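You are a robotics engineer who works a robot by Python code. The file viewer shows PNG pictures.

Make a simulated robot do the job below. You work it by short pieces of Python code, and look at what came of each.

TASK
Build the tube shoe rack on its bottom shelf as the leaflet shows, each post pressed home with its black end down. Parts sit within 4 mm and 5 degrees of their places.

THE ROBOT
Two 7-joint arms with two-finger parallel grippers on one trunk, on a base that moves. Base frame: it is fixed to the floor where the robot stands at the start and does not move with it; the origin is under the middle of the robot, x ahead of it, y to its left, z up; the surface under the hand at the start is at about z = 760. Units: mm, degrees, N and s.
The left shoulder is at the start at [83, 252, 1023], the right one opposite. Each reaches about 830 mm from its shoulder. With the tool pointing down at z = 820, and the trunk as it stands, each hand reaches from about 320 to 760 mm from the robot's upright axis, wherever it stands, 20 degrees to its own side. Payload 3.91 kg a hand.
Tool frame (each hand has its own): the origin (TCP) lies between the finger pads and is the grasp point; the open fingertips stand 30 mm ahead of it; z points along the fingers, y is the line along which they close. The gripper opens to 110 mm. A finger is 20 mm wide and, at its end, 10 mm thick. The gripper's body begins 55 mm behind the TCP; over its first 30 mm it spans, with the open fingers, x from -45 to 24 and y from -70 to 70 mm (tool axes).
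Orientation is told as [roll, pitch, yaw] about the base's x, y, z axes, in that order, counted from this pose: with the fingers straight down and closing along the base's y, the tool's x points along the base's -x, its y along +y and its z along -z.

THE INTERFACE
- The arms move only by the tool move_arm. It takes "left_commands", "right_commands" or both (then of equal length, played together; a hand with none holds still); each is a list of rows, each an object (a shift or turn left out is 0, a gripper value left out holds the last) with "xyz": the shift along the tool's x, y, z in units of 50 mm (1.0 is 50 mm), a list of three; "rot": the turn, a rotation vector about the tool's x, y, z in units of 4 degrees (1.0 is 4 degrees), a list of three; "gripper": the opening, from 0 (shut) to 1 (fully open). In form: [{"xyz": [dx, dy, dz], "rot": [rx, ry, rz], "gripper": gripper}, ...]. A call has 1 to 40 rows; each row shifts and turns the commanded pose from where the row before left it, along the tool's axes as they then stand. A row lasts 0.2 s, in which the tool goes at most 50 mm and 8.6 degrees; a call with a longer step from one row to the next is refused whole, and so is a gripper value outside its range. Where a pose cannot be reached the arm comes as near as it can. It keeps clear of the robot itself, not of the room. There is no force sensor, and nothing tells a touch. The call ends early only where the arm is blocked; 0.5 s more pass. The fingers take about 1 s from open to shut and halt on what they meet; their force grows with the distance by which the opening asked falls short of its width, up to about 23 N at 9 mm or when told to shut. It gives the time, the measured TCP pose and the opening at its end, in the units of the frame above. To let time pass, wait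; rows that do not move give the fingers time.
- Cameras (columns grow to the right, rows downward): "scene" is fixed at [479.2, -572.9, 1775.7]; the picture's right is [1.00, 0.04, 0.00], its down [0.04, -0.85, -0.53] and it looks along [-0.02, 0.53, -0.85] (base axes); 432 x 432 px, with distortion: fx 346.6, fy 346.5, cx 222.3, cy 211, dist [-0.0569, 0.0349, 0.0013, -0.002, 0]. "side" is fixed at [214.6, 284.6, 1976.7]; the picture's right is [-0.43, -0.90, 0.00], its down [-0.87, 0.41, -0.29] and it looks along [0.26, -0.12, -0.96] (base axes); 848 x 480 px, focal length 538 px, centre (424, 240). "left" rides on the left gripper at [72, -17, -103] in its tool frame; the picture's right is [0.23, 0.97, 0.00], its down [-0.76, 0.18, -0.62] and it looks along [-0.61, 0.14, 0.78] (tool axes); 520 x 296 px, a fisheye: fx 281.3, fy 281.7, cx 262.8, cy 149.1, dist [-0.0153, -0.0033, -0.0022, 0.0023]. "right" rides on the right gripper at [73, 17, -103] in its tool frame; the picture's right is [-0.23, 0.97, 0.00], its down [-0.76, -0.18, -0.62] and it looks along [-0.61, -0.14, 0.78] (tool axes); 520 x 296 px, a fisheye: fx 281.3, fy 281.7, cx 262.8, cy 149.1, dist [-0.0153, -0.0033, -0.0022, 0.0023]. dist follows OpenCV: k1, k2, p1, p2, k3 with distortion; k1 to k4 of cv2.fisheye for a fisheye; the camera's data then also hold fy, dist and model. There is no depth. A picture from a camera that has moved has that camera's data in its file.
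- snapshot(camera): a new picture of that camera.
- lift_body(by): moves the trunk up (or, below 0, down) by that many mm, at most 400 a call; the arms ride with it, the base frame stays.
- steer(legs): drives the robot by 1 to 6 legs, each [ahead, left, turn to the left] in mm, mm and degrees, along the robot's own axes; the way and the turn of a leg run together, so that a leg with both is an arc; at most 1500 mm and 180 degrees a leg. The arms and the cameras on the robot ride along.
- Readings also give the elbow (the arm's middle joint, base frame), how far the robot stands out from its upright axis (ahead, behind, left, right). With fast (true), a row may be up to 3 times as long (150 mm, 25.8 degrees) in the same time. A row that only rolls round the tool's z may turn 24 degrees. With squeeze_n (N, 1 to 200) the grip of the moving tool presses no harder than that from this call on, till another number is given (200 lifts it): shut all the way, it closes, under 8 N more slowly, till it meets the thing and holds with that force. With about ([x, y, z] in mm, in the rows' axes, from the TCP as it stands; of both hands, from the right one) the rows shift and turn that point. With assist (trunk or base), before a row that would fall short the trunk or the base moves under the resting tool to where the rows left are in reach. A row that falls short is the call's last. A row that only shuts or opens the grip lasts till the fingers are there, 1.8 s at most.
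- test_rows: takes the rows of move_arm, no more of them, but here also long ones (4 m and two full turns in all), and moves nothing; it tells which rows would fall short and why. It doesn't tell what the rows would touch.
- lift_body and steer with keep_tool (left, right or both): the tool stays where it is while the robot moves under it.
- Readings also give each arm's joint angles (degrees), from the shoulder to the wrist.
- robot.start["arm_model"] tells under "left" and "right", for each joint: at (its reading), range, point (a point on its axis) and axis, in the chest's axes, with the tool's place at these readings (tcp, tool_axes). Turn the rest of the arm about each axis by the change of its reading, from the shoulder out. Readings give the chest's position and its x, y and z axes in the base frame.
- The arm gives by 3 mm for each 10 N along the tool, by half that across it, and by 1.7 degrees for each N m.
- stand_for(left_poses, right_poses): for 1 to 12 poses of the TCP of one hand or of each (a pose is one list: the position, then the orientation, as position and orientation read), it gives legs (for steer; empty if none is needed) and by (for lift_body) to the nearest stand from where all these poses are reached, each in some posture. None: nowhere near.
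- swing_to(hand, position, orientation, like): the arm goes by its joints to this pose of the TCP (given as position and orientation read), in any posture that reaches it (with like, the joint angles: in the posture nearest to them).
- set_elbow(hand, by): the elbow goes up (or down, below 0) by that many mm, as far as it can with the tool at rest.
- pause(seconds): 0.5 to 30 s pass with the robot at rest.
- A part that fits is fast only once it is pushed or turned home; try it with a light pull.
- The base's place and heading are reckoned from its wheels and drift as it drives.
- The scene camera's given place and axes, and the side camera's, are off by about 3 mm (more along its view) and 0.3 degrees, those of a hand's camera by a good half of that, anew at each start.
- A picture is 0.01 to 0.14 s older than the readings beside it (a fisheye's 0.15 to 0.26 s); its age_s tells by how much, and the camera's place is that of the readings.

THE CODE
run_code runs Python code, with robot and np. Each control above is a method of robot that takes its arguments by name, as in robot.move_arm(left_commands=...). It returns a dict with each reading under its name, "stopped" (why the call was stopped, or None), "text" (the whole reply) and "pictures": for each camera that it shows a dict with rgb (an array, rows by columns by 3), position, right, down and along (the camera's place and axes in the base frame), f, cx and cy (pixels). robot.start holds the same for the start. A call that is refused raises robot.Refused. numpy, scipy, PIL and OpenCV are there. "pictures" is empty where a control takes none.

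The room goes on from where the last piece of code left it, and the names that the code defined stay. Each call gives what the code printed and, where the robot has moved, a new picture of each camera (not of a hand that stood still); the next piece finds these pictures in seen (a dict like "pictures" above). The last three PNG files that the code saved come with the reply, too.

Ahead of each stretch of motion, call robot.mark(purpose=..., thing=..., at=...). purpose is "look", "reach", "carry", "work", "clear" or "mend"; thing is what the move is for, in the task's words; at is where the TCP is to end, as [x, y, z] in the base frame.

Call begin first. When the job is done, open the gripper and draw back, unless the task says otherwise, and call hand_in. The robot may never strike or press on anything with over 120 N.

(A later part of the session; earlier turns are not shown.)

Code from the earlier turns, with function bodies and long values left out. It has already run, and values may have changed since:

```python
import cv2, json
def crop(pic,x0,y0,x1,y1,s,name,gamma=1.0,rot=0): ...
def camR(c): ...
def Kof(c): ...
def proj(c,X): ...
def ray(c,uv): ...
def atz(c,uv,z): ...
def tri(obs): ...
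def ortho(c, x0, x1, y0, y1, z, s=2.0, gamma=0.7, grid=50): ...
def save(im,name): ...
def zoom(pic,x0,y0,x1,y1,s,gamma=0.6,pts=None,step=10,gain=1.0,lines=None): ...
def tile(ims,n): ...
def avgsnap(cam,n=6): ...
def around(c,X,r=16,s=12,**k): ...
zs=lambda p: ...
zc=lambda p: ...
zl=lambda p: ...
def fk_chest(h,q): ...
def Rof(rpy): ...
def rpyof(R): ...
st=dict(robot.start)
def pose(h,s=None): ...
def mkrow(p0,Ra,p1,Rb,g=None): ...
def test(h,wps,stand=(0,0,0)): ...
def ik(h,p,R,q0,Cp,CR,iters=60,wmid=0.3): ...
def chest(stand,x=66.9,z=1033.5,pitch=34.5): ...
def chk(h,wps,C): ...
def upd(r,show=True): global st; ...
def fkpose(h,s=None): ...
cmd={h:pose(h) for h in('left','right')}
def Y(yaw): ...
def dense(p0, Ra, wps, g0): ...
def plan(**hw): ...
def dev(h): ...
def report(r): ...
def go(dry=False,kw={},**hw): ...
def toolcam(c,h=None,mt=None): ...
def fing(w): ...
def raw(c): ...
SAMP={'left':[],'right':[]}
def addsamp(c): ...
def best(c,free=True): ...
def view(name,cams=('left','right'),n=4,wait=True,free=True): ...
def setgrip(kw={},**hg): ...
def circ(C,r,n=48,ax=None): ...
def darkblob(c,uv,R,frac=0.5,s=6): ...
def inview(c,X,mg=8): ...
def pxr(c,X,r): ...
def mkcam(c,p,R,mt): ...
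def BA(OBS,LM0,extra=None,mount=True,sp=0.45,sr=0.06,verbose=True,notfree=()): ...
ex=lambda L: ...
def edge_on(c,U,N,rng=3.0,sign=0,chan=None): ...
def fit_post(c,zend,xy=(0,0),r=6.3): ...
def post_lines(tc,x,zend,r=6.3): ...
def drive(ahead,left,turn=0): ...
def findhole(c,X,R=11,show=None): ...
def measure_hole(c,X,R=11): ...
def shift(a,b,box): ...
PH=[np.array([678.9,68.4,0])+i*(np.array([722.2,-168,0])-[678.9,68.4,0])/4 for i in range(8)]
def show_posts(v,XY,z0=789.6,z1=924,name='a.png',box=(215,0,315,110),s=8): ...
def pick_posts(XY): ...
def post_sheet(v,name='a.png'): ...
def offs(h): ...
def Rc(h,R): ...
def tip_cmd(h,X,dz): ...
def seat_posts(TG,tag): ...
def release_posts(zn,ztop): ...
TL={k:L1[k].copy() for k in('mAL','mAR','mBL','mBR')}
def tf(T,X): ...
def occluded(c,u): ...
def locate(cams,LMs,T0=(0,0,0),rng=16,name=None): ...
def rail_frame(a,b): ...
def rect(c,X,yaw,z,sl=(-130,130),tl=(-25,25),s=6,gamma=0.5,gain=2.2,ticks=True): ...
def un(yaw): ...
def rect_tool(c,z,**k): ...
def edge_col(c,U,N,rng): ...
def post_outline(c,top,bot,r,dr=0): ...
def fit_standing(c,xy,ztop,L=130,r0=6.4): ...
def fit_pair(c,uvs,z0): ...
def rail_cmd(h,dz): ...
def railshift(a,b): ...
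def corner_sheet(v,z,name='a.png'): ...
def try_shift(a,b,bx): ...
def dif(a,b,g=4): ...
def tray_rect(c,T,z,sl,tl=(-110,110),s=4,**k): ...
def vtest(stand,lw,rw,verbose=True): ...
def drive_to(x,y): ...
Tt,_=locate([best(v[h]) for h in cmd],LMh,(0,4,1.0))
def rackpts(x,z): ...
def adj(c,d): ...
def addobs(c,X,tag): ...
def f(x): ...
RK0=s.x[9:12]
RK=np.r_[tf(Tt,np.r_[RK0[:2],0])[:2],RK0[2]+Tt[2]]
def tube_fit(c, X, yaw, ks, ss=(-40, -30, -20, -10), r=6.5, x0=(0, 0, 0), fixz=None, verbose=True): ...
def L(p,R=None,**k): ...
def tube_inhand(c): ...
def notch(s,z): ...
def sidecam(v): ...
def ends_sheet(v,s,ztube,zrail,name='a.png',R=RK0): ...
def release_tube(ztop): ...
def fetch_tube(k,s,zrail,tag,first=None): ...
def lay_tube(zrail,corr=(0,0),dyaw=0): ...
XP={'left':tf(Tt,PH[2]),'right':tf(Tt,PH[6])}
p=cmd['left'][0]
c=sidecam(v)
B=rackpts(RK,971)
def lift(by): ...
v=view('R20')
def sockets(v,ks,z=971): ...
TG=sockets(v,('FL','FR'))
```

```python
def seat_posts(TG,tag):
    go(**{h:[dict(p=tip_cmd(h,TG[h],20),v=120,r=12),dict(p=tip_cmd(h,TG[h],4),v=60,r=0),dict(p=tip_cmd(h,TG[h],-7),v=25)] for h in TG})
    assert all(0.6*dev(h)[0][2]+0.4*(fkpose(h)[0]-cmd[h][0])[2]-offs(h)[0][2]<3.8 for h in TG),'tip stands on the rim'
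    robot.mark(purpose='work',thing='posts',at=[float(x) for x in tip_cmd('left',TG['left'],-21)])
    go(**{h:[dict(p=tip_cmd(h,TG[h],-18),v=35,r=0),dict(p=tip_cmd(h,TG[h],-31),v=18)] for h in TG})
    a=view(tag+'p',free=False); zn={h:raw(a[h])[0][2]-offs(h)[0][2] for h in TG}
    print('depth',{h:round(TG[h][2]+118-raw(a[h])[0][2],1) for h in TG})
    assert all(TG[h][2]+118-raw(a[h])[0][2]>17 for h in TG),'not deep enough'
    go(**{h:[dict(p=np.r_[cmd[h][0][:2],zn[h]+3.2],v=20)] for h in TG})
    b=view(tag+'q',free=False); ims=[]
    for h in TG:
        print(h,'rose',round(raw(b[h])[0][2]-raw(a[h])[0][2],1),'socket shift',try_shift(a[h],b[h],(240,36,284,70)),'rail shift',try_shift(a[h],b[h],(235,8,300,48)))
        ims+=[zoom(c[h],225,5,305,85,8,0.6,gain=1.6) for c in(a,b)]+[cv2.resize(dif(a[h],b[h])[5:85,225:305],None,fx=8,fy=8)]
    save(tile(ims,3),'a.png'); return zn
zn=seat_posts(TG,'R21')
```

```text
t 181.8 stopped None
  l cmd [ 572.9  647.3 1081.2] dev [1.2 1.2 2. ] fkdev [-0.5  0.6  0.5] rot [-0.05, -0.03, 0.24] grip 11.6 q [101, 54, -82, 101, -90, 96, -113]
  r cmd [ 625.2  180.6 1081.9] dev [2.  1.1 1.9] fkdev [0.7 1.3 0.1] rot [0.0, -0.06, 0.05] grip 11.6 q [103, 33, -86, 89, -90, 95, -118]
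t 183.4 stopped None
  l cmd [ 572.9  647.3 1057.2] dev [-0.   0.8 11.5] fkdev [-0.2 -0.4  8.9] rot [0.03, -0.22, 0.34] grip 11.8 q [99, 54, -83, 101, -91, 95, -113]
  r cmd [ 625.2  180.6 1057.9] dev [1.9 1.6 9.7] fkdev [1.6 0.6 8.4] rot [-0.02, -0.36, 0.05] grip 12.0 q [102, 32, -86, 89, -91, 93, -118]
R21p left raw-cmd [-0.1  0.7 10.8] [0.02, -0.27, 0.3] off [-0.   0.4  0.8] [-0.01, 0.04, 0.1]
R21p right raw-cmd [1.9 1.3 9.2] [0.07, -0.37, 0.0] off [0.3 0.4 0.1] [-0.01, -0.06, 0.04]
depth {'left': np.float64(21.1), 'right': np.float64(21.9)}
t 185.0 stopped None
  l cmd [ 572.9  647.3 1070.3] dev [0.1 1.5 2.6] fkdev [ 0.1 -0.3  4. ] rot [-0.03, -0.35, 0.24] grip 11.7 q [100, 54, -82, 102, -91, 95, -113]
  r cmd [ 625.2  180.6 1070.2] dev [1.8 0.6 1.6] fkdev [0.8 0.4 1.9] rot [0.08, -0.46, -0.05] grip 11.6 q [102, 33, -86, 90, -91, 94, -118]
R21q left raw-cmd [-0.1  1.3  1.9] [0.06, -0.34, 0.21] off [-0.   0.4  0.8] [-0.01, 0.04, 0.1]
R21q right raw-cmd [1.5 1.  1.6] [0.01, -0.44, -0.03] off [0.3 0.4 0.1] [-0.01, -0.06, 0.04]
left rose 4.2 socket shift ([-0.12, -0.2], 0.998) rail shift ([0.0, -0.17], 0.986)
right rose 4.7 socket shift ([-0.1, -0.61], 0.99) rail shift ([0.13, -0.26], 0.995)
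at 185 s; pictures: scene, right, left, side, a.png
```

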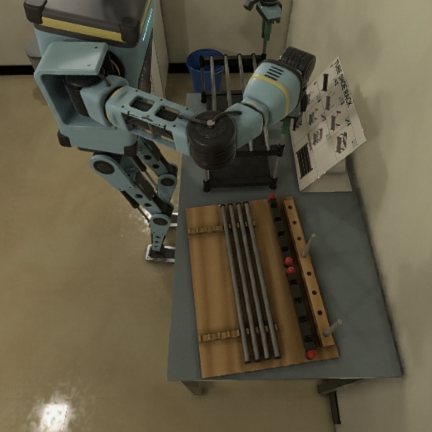

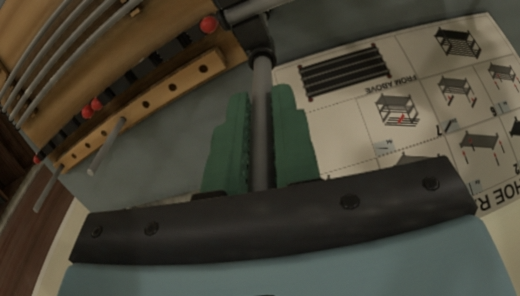

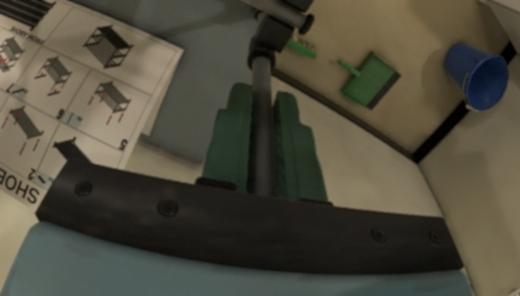

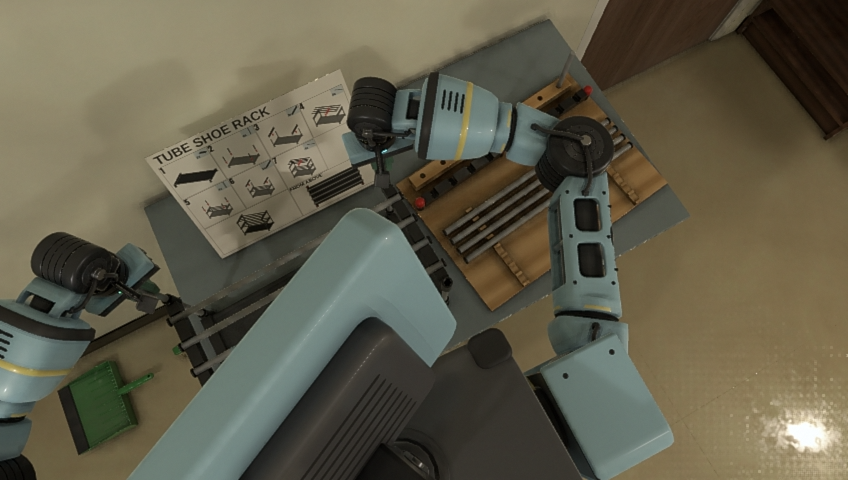

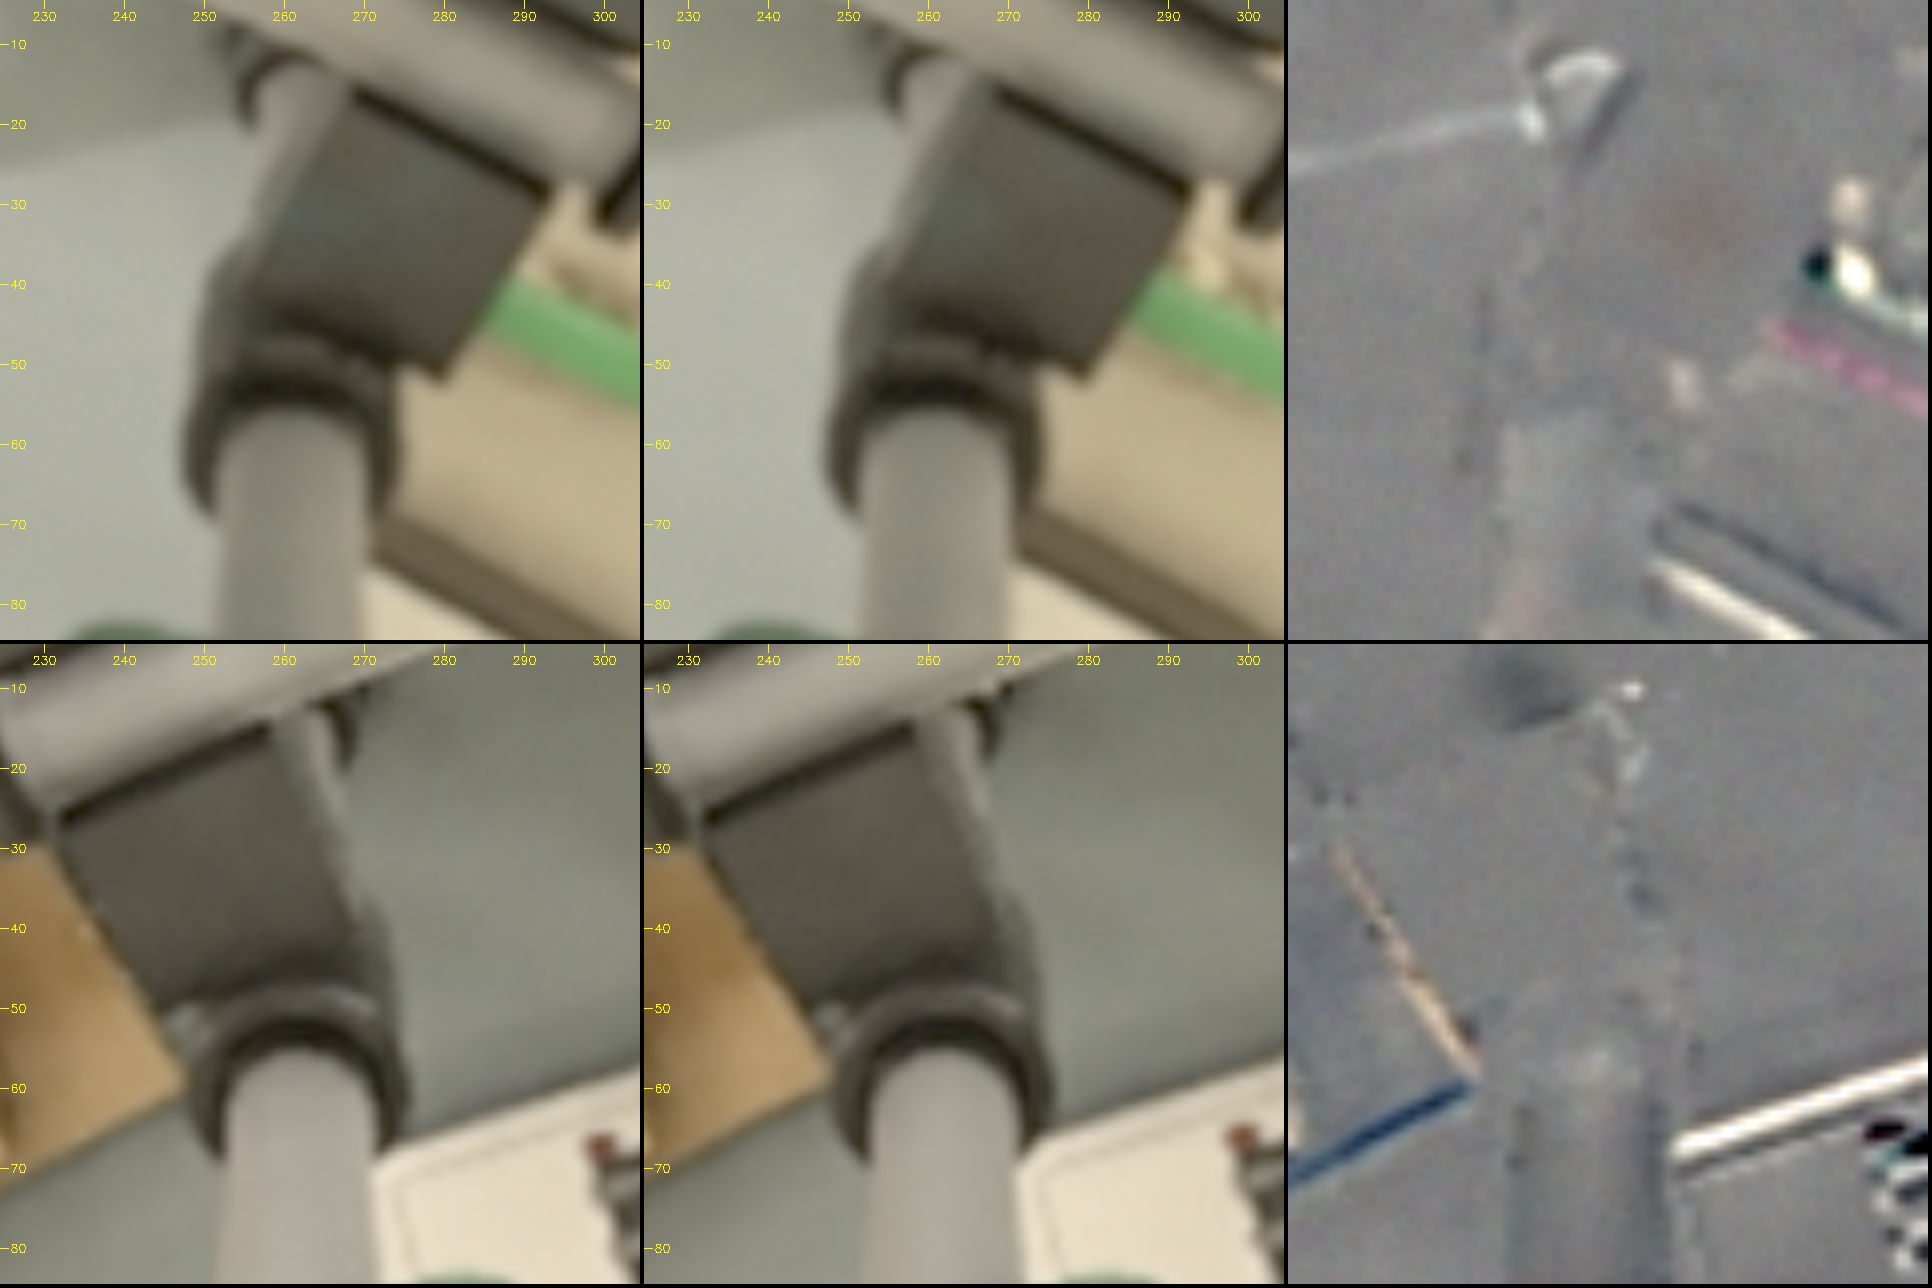

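```python
release_posts({h:zn[h]-3 for h in zn},1168)
view('R22',n=2)
XP={'left':tf(Tt,PH[3]),'right':tf(Tt,PH[7])}
robot.mark(purpose='reach',thing='posts',at=[float(XP['left'][0]),float(XP['left'][1]),883.])
drive_to(172,-145)
v=view('T10')
empty=[0,1,2,4,5,6]; LMh={'h%d'%i:TL['h%d'%i] for i in empty}
Tt,_=locate([best(v[h]) for h in cmd],LMh,Tt)
XP={'left':tf(Tt,PH[3]),'right':tf(Tt,PH[7])}; print(XP)
go(dry=True,left=[dict(p=[700,20,1150],r=60),dict(p=XP['left']+[0,0,983],R=Y(21))],right=[dict(p=XP['right']+[0,0,983],R=Y(-4))])
```

```text
t 186.4 stopped None
  l cmd [ 572.9  647.3 1063.8] dev [0.1 0.7 5.6] fkdev [-0.4  1.2  3. ] rot [-0.01, -0.13, 0.24] grip 11.7 q [99, 54, -82, 101, -91, 95, -113]
  r cmd [ 625.2  180.6 1063.7] dev [1.5 1.2 3.1] fkdev [1.  1.  2.7] rot [0.09, -0.26, -0.05] grip 11.6 q [102, 33, -86, 89, -91, 93, -118]
t 187.4 stopped None
  l cmd [ 572.9  647.3 1063.8] dev [-0.3  1.   2.5] fkdev [0.1 1.4 4.4] rot [-0.01, -0.13, 0.24] grip 46.6 q [99, 54, -82, 101, -91, 95, -113]
  r cmd [ 625.2  180.6 1063.7] dev [1.1 0.9 0.5] fkdev [1.  1.6 2.3] rot [0.19, -0.27, 0.05] grip 46.7 q [101, 33, -86, 89, -91, 93, -118]
t 188.9 stopped None
  l cmd [ 572.9  647.3 1168. ] dev [-0.   1.6  1.6] fkdev [0.1 1.6 4.6] rot [-0.01, -0.13, 0.24] grip 46.6 q [109, 52, -79, 97, -84, 106, -113]
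  r cmd [ 625.2  180.6 1168. ] dev [0.5 0.9 0.7] fkdev [0.9 1.  2.2] rot [0.1, -0.16, -0.05] grip 46.7 q [110, 31, -81, 86, -84, 103, -119]
R22 left raw-cmd [-0.3  1.6  1.8] [-0.0, -0.12, 0.19] off [-0.1  0.8  1.2] [-0.01, -0.05, 0.15]
R22 right raw-cmd [0.9 1.  0.8] [-0.03, -0.11, 0.01] off [0.5 0.6 0.3] [-0.02, -0.09, 0.02]
base [ 172.8 -136.4    1.7]
t 194.2 stopped None
  l cmd [ 631.6  175.  1169.2] dev [ 0.2 -1.   2.1] fkdev [0.9 0.6 1.1] rot [-0.0, -0.08, 0.05] grip 46.6 q [109, 52, -79, 97, -84, 106, -113]
  r cmd [ 685.5 -291.8 1168.3] dev [-0.7  0.5 -0.9] fkdev [ 0.5  0.2 -0.3] rot [0.02, -0.07, -0.21] grip 46.7 q [110, 31, -81, 86, -84, 103, -119]
T10 left raw-cmd [ 0.8 -0.6  1.2] [0.05, -0.07, -0.01] off [ 0.3 -0.2  0.5] [0.03, -0.04, -0.01]
T10 right raw-cmd [-0.1 -0.9  0.4] [0.05, -0.08, -0.12] off [-0.  -0.3  0.2] [0.03, -0.05, -0.07]
T [-1.13, 10.81, 1.12] [('r', 'h5', [-0.1, 0.1]), ('r', 'h6', [0.1, -0.1])]
{'left': array([712.3, -94.9,   0. ]), 'right': array([ 760.3, -330.4,    0. ])}
rows 12 every row is in reach
at 195 s; pictures: scene, right, left, side
```

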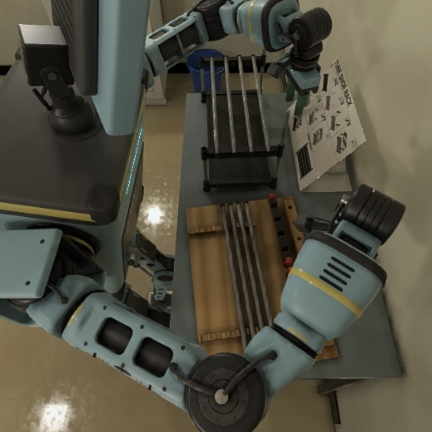

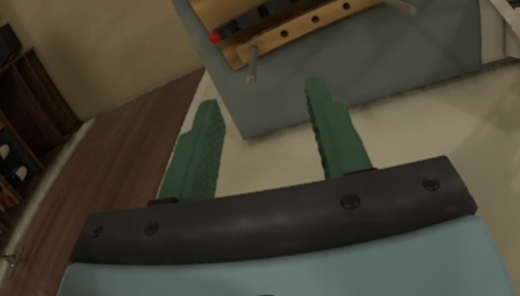

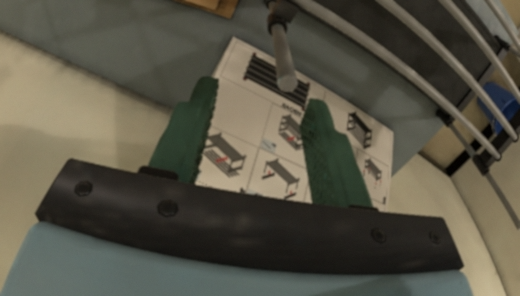

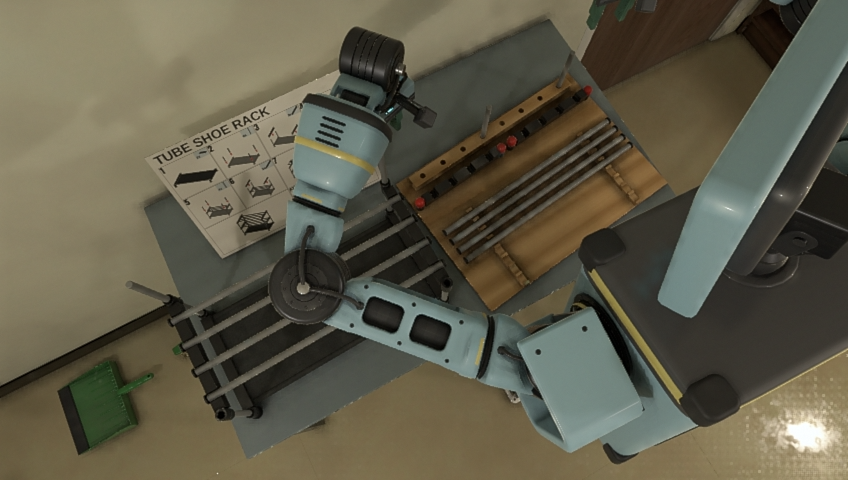

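```python
def rack_cloud(level):
    R=np.r_[tf(Tt,np.r_[RK0[:2],0])[:2],RK0[2]+Tt[2]]; Bp=rackpts(R,0); pts=[]
    for k,X in Bp.items():
        top=1140 if level>=3 else (1112 if (level>=2 or k[0]=='F') else 975)
        pts+=[X+[0,0,z] for z in np.arange(760,top+1,8)]
    for a,b in(('FR','NR'),('FL','NL')):
        for z in([960,1125] if level>=3 else [960]): pts+=[Bp[a]+(Bp[b]-Bp[a])*f+[0,0,z] for f in np.linspace(0,1,25)]
    u,n=un(R[2])
    for s in(-81,-27,27,81):
        for z in([960,1122] if level>=4 else [960]): pts+=[np.r_[R[:2],z]+s*u+t*n for t in np.linspace(-250,250,40)]
    return np.array(pts)
def segd(a,b,Pn):
    d=b-a; t=np.clip((Pn-a)@d/(d@d),0,1); return np.linalg.norm(Pn-a-t[:,None]*d,axis=1).min()
def clearance(h,wps,level,start=None,q=None):
    Cp=np.array(st['chest position']); CR=np.array(st['chest axes']).T; q=q if q is not None else st[h+'_joint angles']; Pn=rack_cloud(level)
    T,u,X,sl,G=dense(*(start or cmd[h]),wps,0); out=[]
    for i in range(0,len(u),40):
        q,e,ea,m,pts=ik(h,X[i],sl(u[i]).as_matrix(),q,Cp,CR,iters=12,wmid=0); R=sl(u[i]).as_matrix()
        out.append((segd(pts[1],pts[3],Pn)-60,segd(pts[3],pts[5],Pn)-70,segd(pts[5],X[i]-R[:,2]*110,Pn)-60,segd(X[i]+R@[-10,-55,-75],X[i]+R@[-10,55,-75],Pn)-42))
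    print(h,'min clearance upper/fore/wrist/body',np.round(np.min(out,0)),'end elbow',pts[3]); return q
wl=[dict(p=[695,10,1160],r=60),dict(p=XP['left']+[0,0,983],R=Rc('left',Y(21)))]
clearance('left',wl+[dict(p=XP['left']+[0,0,883])],1)
go(left=wl,right=[dict(p=XP['right']+[0,0,983],R=Rc('right',Y(-4)))])
print(st['left_elbow'])
v=view('T11'); Tt,_=locate([best(v[h]) for h in cmd],LMh,Tt,4)
XP={'left':tf(Tt,PH[3]),'right':tf(Tt,PH[7])}; show_posts(v,XP)
```

```text
left min clearance upper/fore/wrist/body [ 79.  62. 108.  89.] end elbow [ 503.7  120.8 1145.4]
t 197.6 stopped None
  l cmd [712.3 -94.9 983. ] dev [ 0.3 -1.9  2. ] fkdev [-0.3 -1.7  2. ] rot [0.22, 0.03, -0.11] grip 46.6 q [96, 8, -92, 65, -94, 85, -104]
  r cmd [ 760.3 -330.4  983. ] dev [ 0.7 -1.4 -0.4] fkdev [ 0.6 -0.3  0.6] rot [0.01, -0.35, 0.03] grip 46.7 q [95, 27, -88, 66, -96, 86, -136]
[515.5, 137.6, 1203.0]
T11 left raw-cmd [-0.  -1.6  1.8] [0.16, 0.03, -0.03] off [ 0.2 -0.7  0.9] [0.1, -0.0, -0.02]
T11 right raw-cmd [ 0.5 -1.2  0.7] [-0.01, -0.35, 0.09] off [ 0.1 -0.6  0.3] [0.01, -0.22, 0.02]
T [-1.52, 9.47, 1.32] [('l', 'h0', [0.0, -0.0]), ('l', 'h1', [-0.0, 0.1]), ('l', 'h2', [0.1, -0.0]), ('l', 'h4', [-0.1, -0.0])]
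at 198 s; pictures: scene, right, left, side, a.png
```

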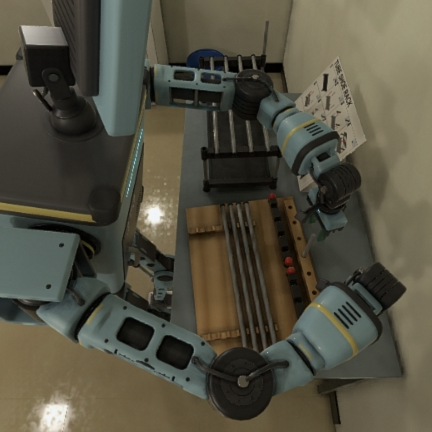

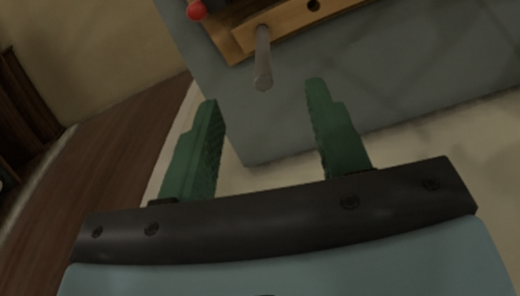

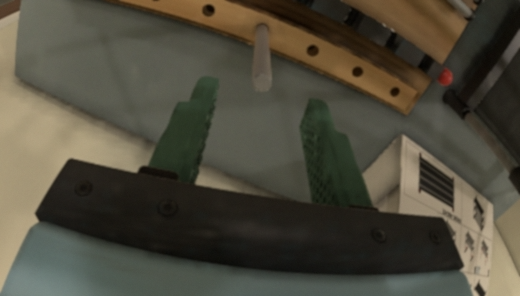

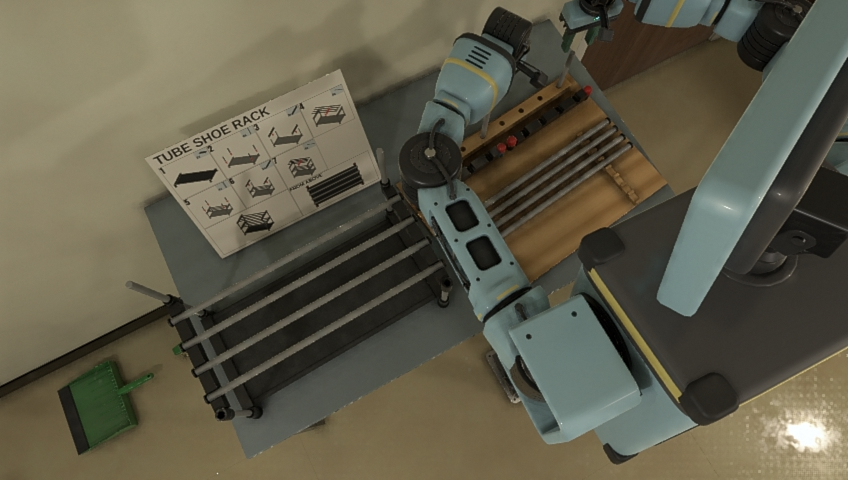

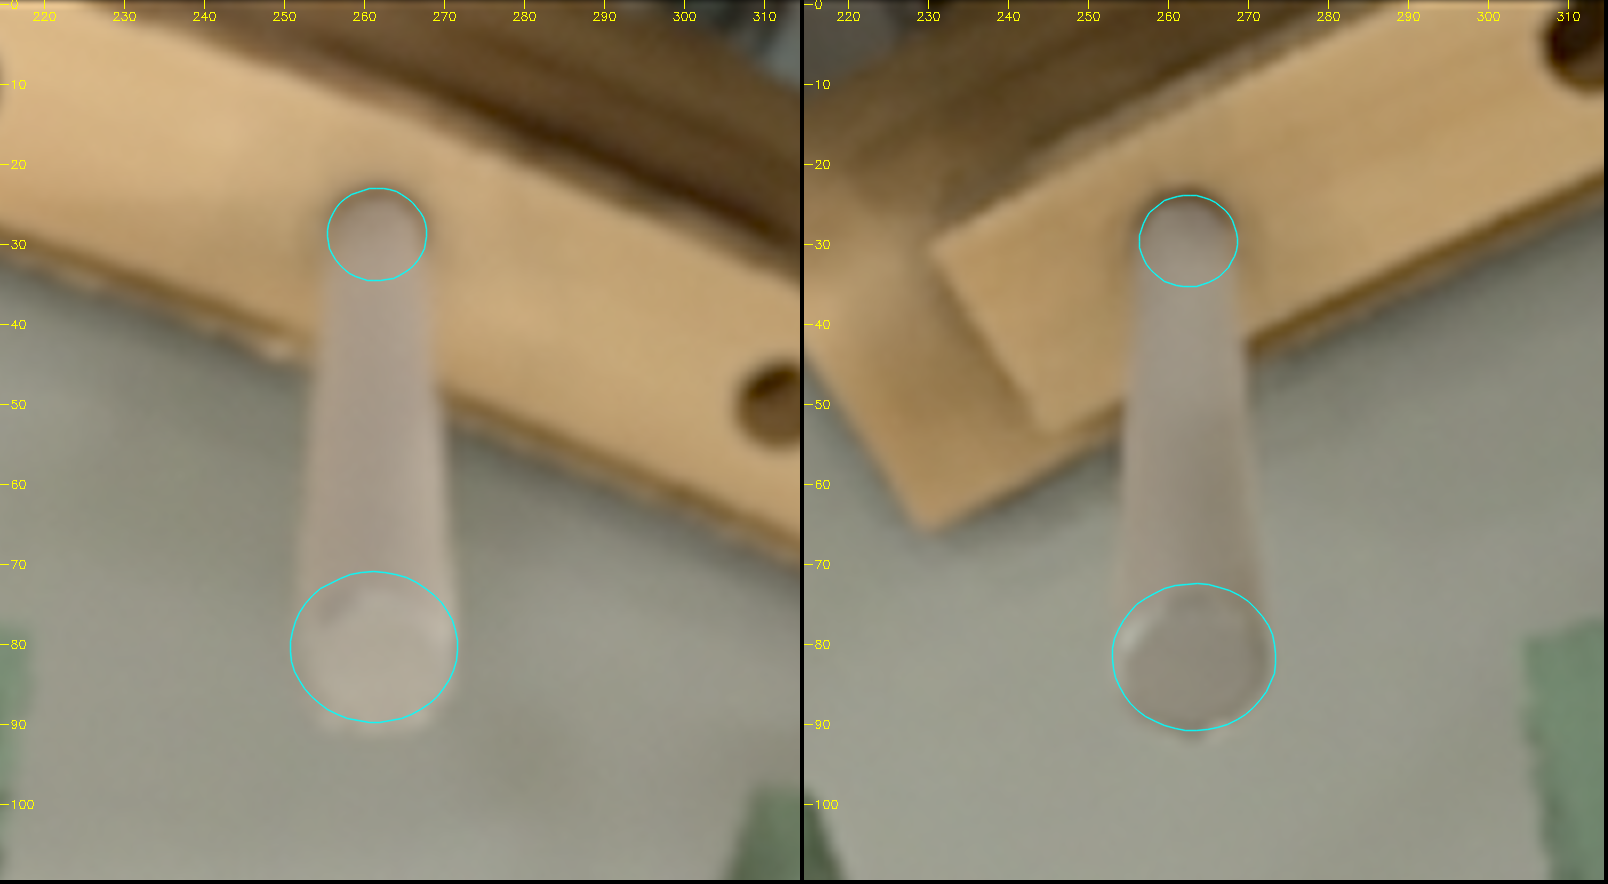

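```python
pick_posts({'left':XP['left']+[0.3,0,0],'right':XP['right']})
assert all(10<st[h+'_grip_width']<13 for h in cmd)
RK=np.r_[tf(Tt,np.r_[RK0[:2],0])[:2],RK0[2]+Tt[2]]; B=rackpts(RK,971); print(B)
robot.mark(purpose='carry',thing='posts',at=[float(B['NL'][0]),float(B['NL'][1]),1068.])
pl,pr=cmd['left'][0],cmd['right'][0]
wl=[dict(p=pl+[0,0,35],v=80,r=0),dict(p=pl+[-35,0,150],v=200,r=60),dict(p=[600,0,1128],v=220,r=60),dict(p=[504,132,1128],v=220)]
clearance('left',wl,1)
go(left=wl,right=[dict(p=pr+[0,0,35],v=80,r=0),dict(p=pr+[-35,0,150],v=200,r=60),dict(p=[650,-333,1128],v=220,r=50),dict(p=[558,-335,1128],v=220)])
v=view('T12'); post_sheet(v,'b.png')
drive_to(0,332)
v=view('R23')
TG=sockets(v,('NL','NR'))
```

```text
t 199.8 stopped None
  l cmd [712.4 -95.  882.6] dev [ 0.5 -2.1  1. ] fkdev [-0.1 -1.4  1.3] rot [0.23, -0.29, 0.1] grip 33.7 q [88, 5, -96, 57, -99, 76, -107]
  r cmd [ 760.9 -330.4  883.2] dev [ 1.  -0.8 -0.2] fkdev [-0.2 -1.   0.2] rot [0.12, -0.16, 0.03] grip 33.1 q [86, 23, -90, 57, -100, 77, -139]
t 200.6 stopped None
  l cmd [712.4 -95.  882.6] dev [ 0.5 -1.9  1. ] fkdev [-0.1 -1.4  1.2] rot [0.32, -0.25, -0.0] grip 11.6 q [88, 5, -96, 57, -99, 76, -107]
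  r cmd [ 760.9 -330.4  883.2] dev [ 1.  -0.8 -0.1] fkdev [-0.2 -1.   0.1] rot [0.12, -0.16, 0.03] grip 11.9 q [86, 23, -90, 57, -100, 77, -139]
{'FR': array([622.2, 187. , 971. ]), 'FL': array([567.7, 653.9, 971. ]), 'NR': array([383.8, 159.2, 971. ]), 'NL': array([329.4, 626.1, 971. ])}
left min clearance upper/fore/wrist/body [ 77.  60. 120.  97.] end elbow [ 359.1  398.8 1262.1]
t 204.0 stopped None
  l cmd [ 504.  132. 1128.] dev [-0.4 -1.   1.4] fkdev [ 0.6 -1.6  0.4] rot [0.16, -0.1, 0.09] grip 11.6 q [108, 62, -81, 129, -79, 99, -92]
  r cmd [ 558. -335. 1128.] dev [ 0.9 -1.9  0.1] fkdev [ 1.1 -1.1 -0.8] rot [0.02, -0.15, 0.13] grip 11.9 q [106, 49, -80, 120, -82, 100, -103]
T12 left raw-cmd [-0.2 -1.6  0. ] [0.25, -0.08, 0.11] off [ 0.1 -0.9  0.7] [0.18, -0.05, 0.05]
T12 right raw-cmd [ 0.1 -1.6  0.3] [-0.01, -0.05, 0.09] off [ 0.1 -0.9  0.3] [-0.0, -0.12, 0.06]
left post end [-0.32, -0.04] rms 0.18
right post end [0.03, -0.3] rms 0.33
base [ -0.5 328.8   1.3]
t 209.0 stopped None
  l cmd [ 334.3  594.9 1128.7] dev [-0.3 -0.1 -0.4] fkdev [ 0.3 -1.2  0.3] rot [-0.19, 0.1, 0.21] grip 11.6 q [108, 62, -81, 129, -79, 99, -92]
  r cmd [ 387.   127.8 1128.3] dev [0.7 0.9 0. ] fkdev [ 1.1 -0.9  0.8] rot [0.03, -0.02, 0.04] grip 11.8 q [106, 49, -80, 120, -82, 100, -103]
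R23 left raw-cmd [ 0.1 -0.9 -0.9] [-0.12, 0.08, 0.17] off [ 0.  -0.3 -0.3] [-0.07, 0.05, 0.1]
R23 right raw-cmd [-0.   0.4  0. ] [0.08, 0.07, 0.17] off [-0.   0.2  0. ] [0.05, 0.04, 0.1]
T [1.1, -5.09, 0.0] [('l', 'NL', [0.0, 0.0])]
left [330.5 621.  971. ] 6.115257093966672
T [0.6, -4.61, 0.0] [('r', 'NR', [0.0, -0.0])]
right [384.4 154.6 971. ] 6.272974258893247
469.4592128351983 6.596406839404483
at 210 s; pictures: scene, right, left, side, b.png, a.png
```

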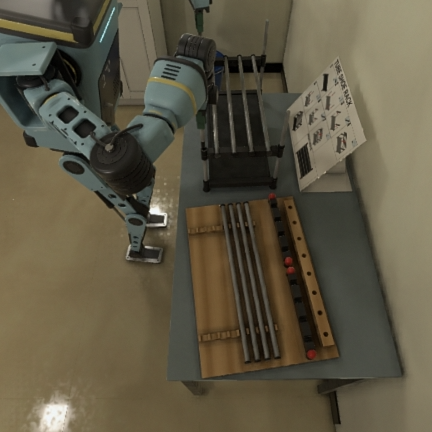

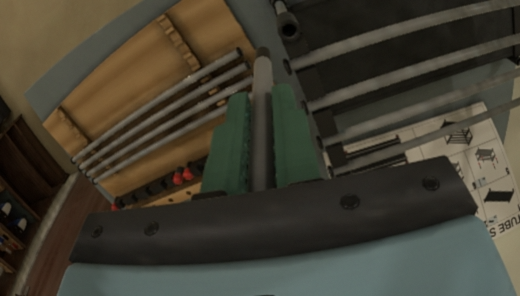

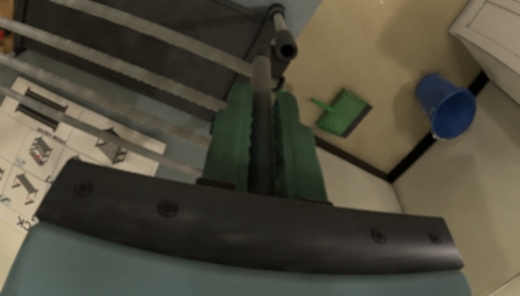

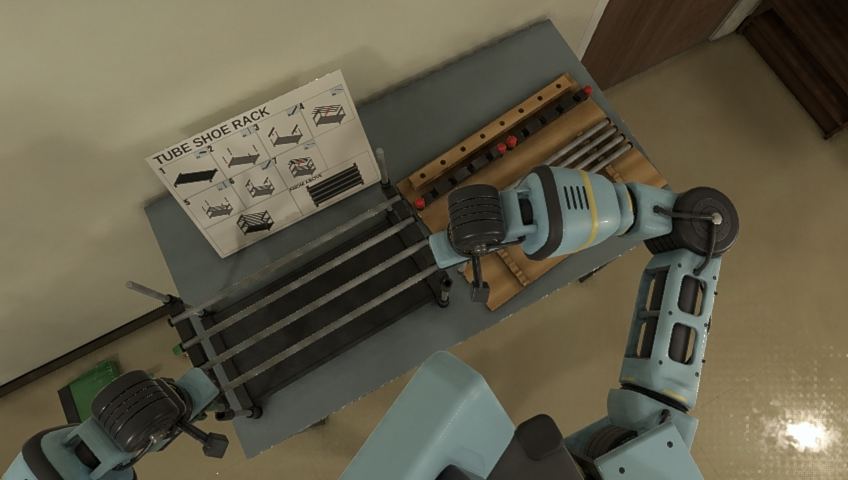

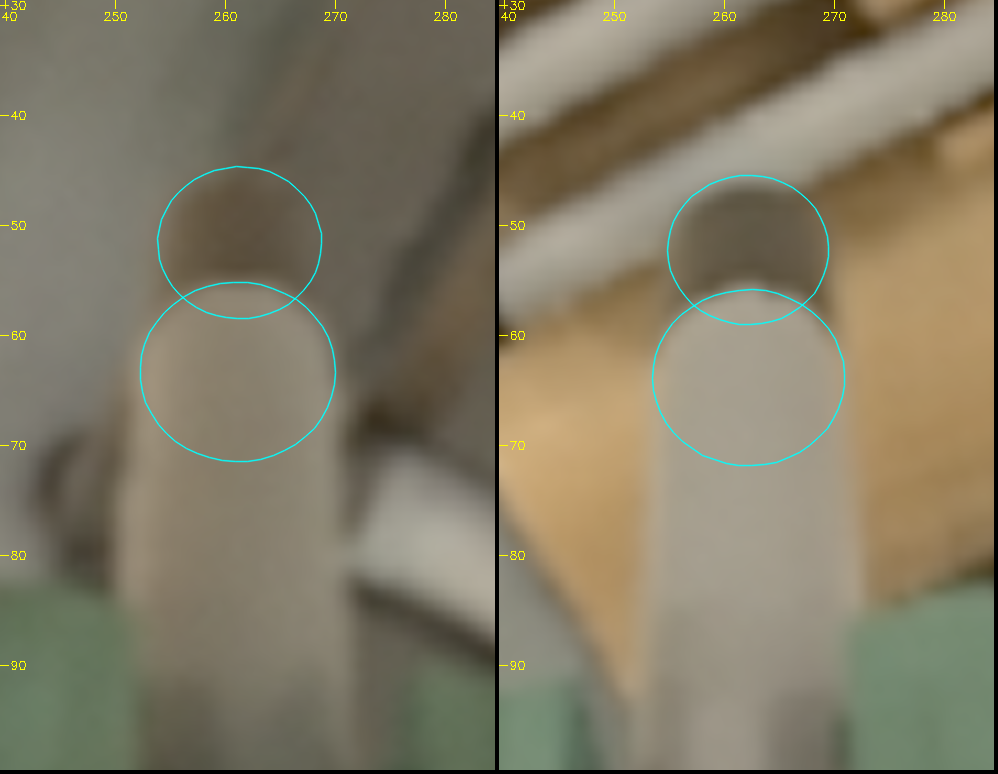

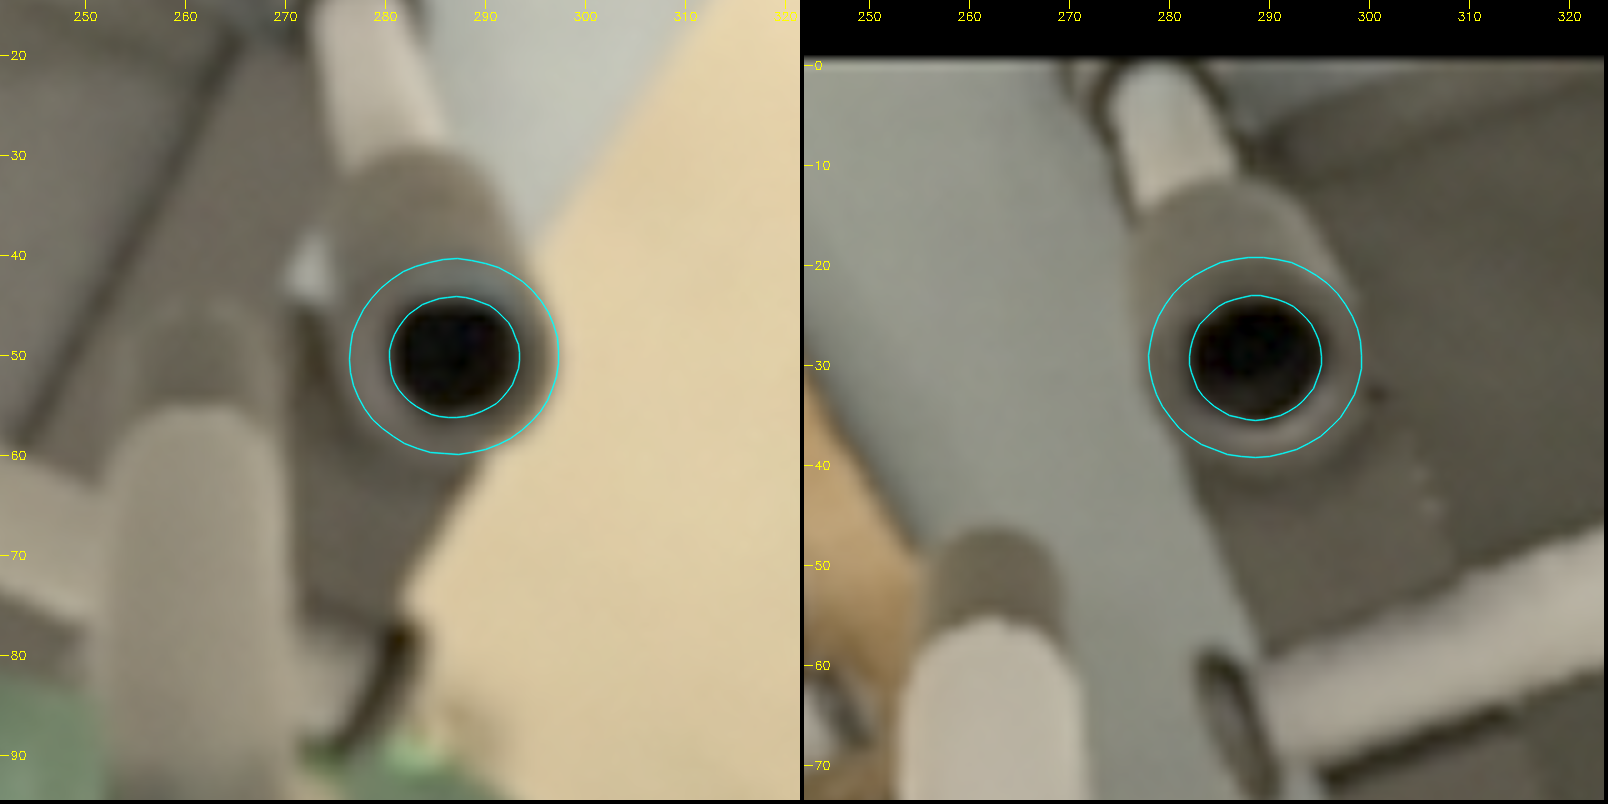

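```python
robot.mark(purpose='carry',thing='posts',at=[float(x) for x in tip_cmd('left',TG['left'],-7)])
zn=seat_posts(TG,'R24'); print(zn)
```

```text
t 211.4 stopped None
  l cmd [ 330.2  621.1 1082.3] dev [ 0.3 -1.4  0.8] fkdev [ 0.3 -1.3  0.6] rot [-0.06, 0.04, 0.11] grip 11.6 q [102, 67, -83, 131, -86, 95, -96]
  r cmd [ 384.4  154.7 1082. ] dev [ 0.9 -1.2  0.3] fkdev [ 0.5 -0.3  1.5] rot [-0.19, -0.21, 0.04] grip 11.8 q [101, 45, -83, 121, -88, 96, -99]
t 212.9 stopped None
  l cmd [ 330.2  621.1 1058.3] dev [-0.9 -1.2  6.3] fkdev [-0.7 -1.2  6.2] rot [-0.05, -0.27, 0.21] grip 11.7 q [100, 67, -84, 131, -89, 93, -96]
  r cmd [ 384.4  154.7 1058. ] dev [ 0.7 -0.8  7.3] fkdev [ 0.8 -1.   6.8] rot [-0.19, -0.31, 0.14] grip 12.0 q [99, 46, -84, 121, -90, 95, -100]
R24p left raw-cmd [-0.8 -0.8  6. ] [-0.04, -0.32, 0.24] off [ 0.  -0.3 -0.3] [-0.07, 0.05, 0.1]
R24p right raw-cmd [ 0.4 -1.1  7.8] [-0.17, -0.3, 0.12] off [-0.   0.2  0. ] [0.05, 0.04, 0.1]
depth {'left': np.float64(24.7), 'right': np.float64(23.2)}
t 214.4 stopped None
  l cmd [ 330.2  621.1 1067.9] dev [ 1.3 -1.5  0.5] fkdev [ 1.3 -1.  -0.1] rot [-0.13, 0.23, 0.21] grip 11.6 q [100, 67, -84, 131, -88, 94, -96]
  r cmd [ 384.4  154.7 1069. ] dev [ 0.6 -1.5 -0.1] fkdev [1.9 0.1 0.2] rot [-0.05, 0.38, 0.14] grip 11.9 q [99, 46, -83, 121, -89, 95, -100]
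R24q left raw-cmd [ 0.8 -1.4 -0.5] [-0.12, 0.29, 0.23] off [ 0.  -0.3 -0.3] [-0.07, 0.05, 0.1]
R24q right raw-cmd [ 1.  -0.9  0.3] [-0.09, 0.36, 0.15] off [-0.   0.2  0. ] [0.05, 0.04, 0.1]
left rose 3.1 socket shift ([0.06, 0.19], 0.998) rail shift ([-0.31, 0.31], 0.998)
right rose 3.5 socket shift ([-0.03, -0.08], 0.995) rail shift ([0.38, 0.27], 0.994)
{'left': np.float64(1064.6851951707172), 'right': np.float64(1065.788798078675)}
at 215 s; pictures: scene, right, left, side, a.png
```

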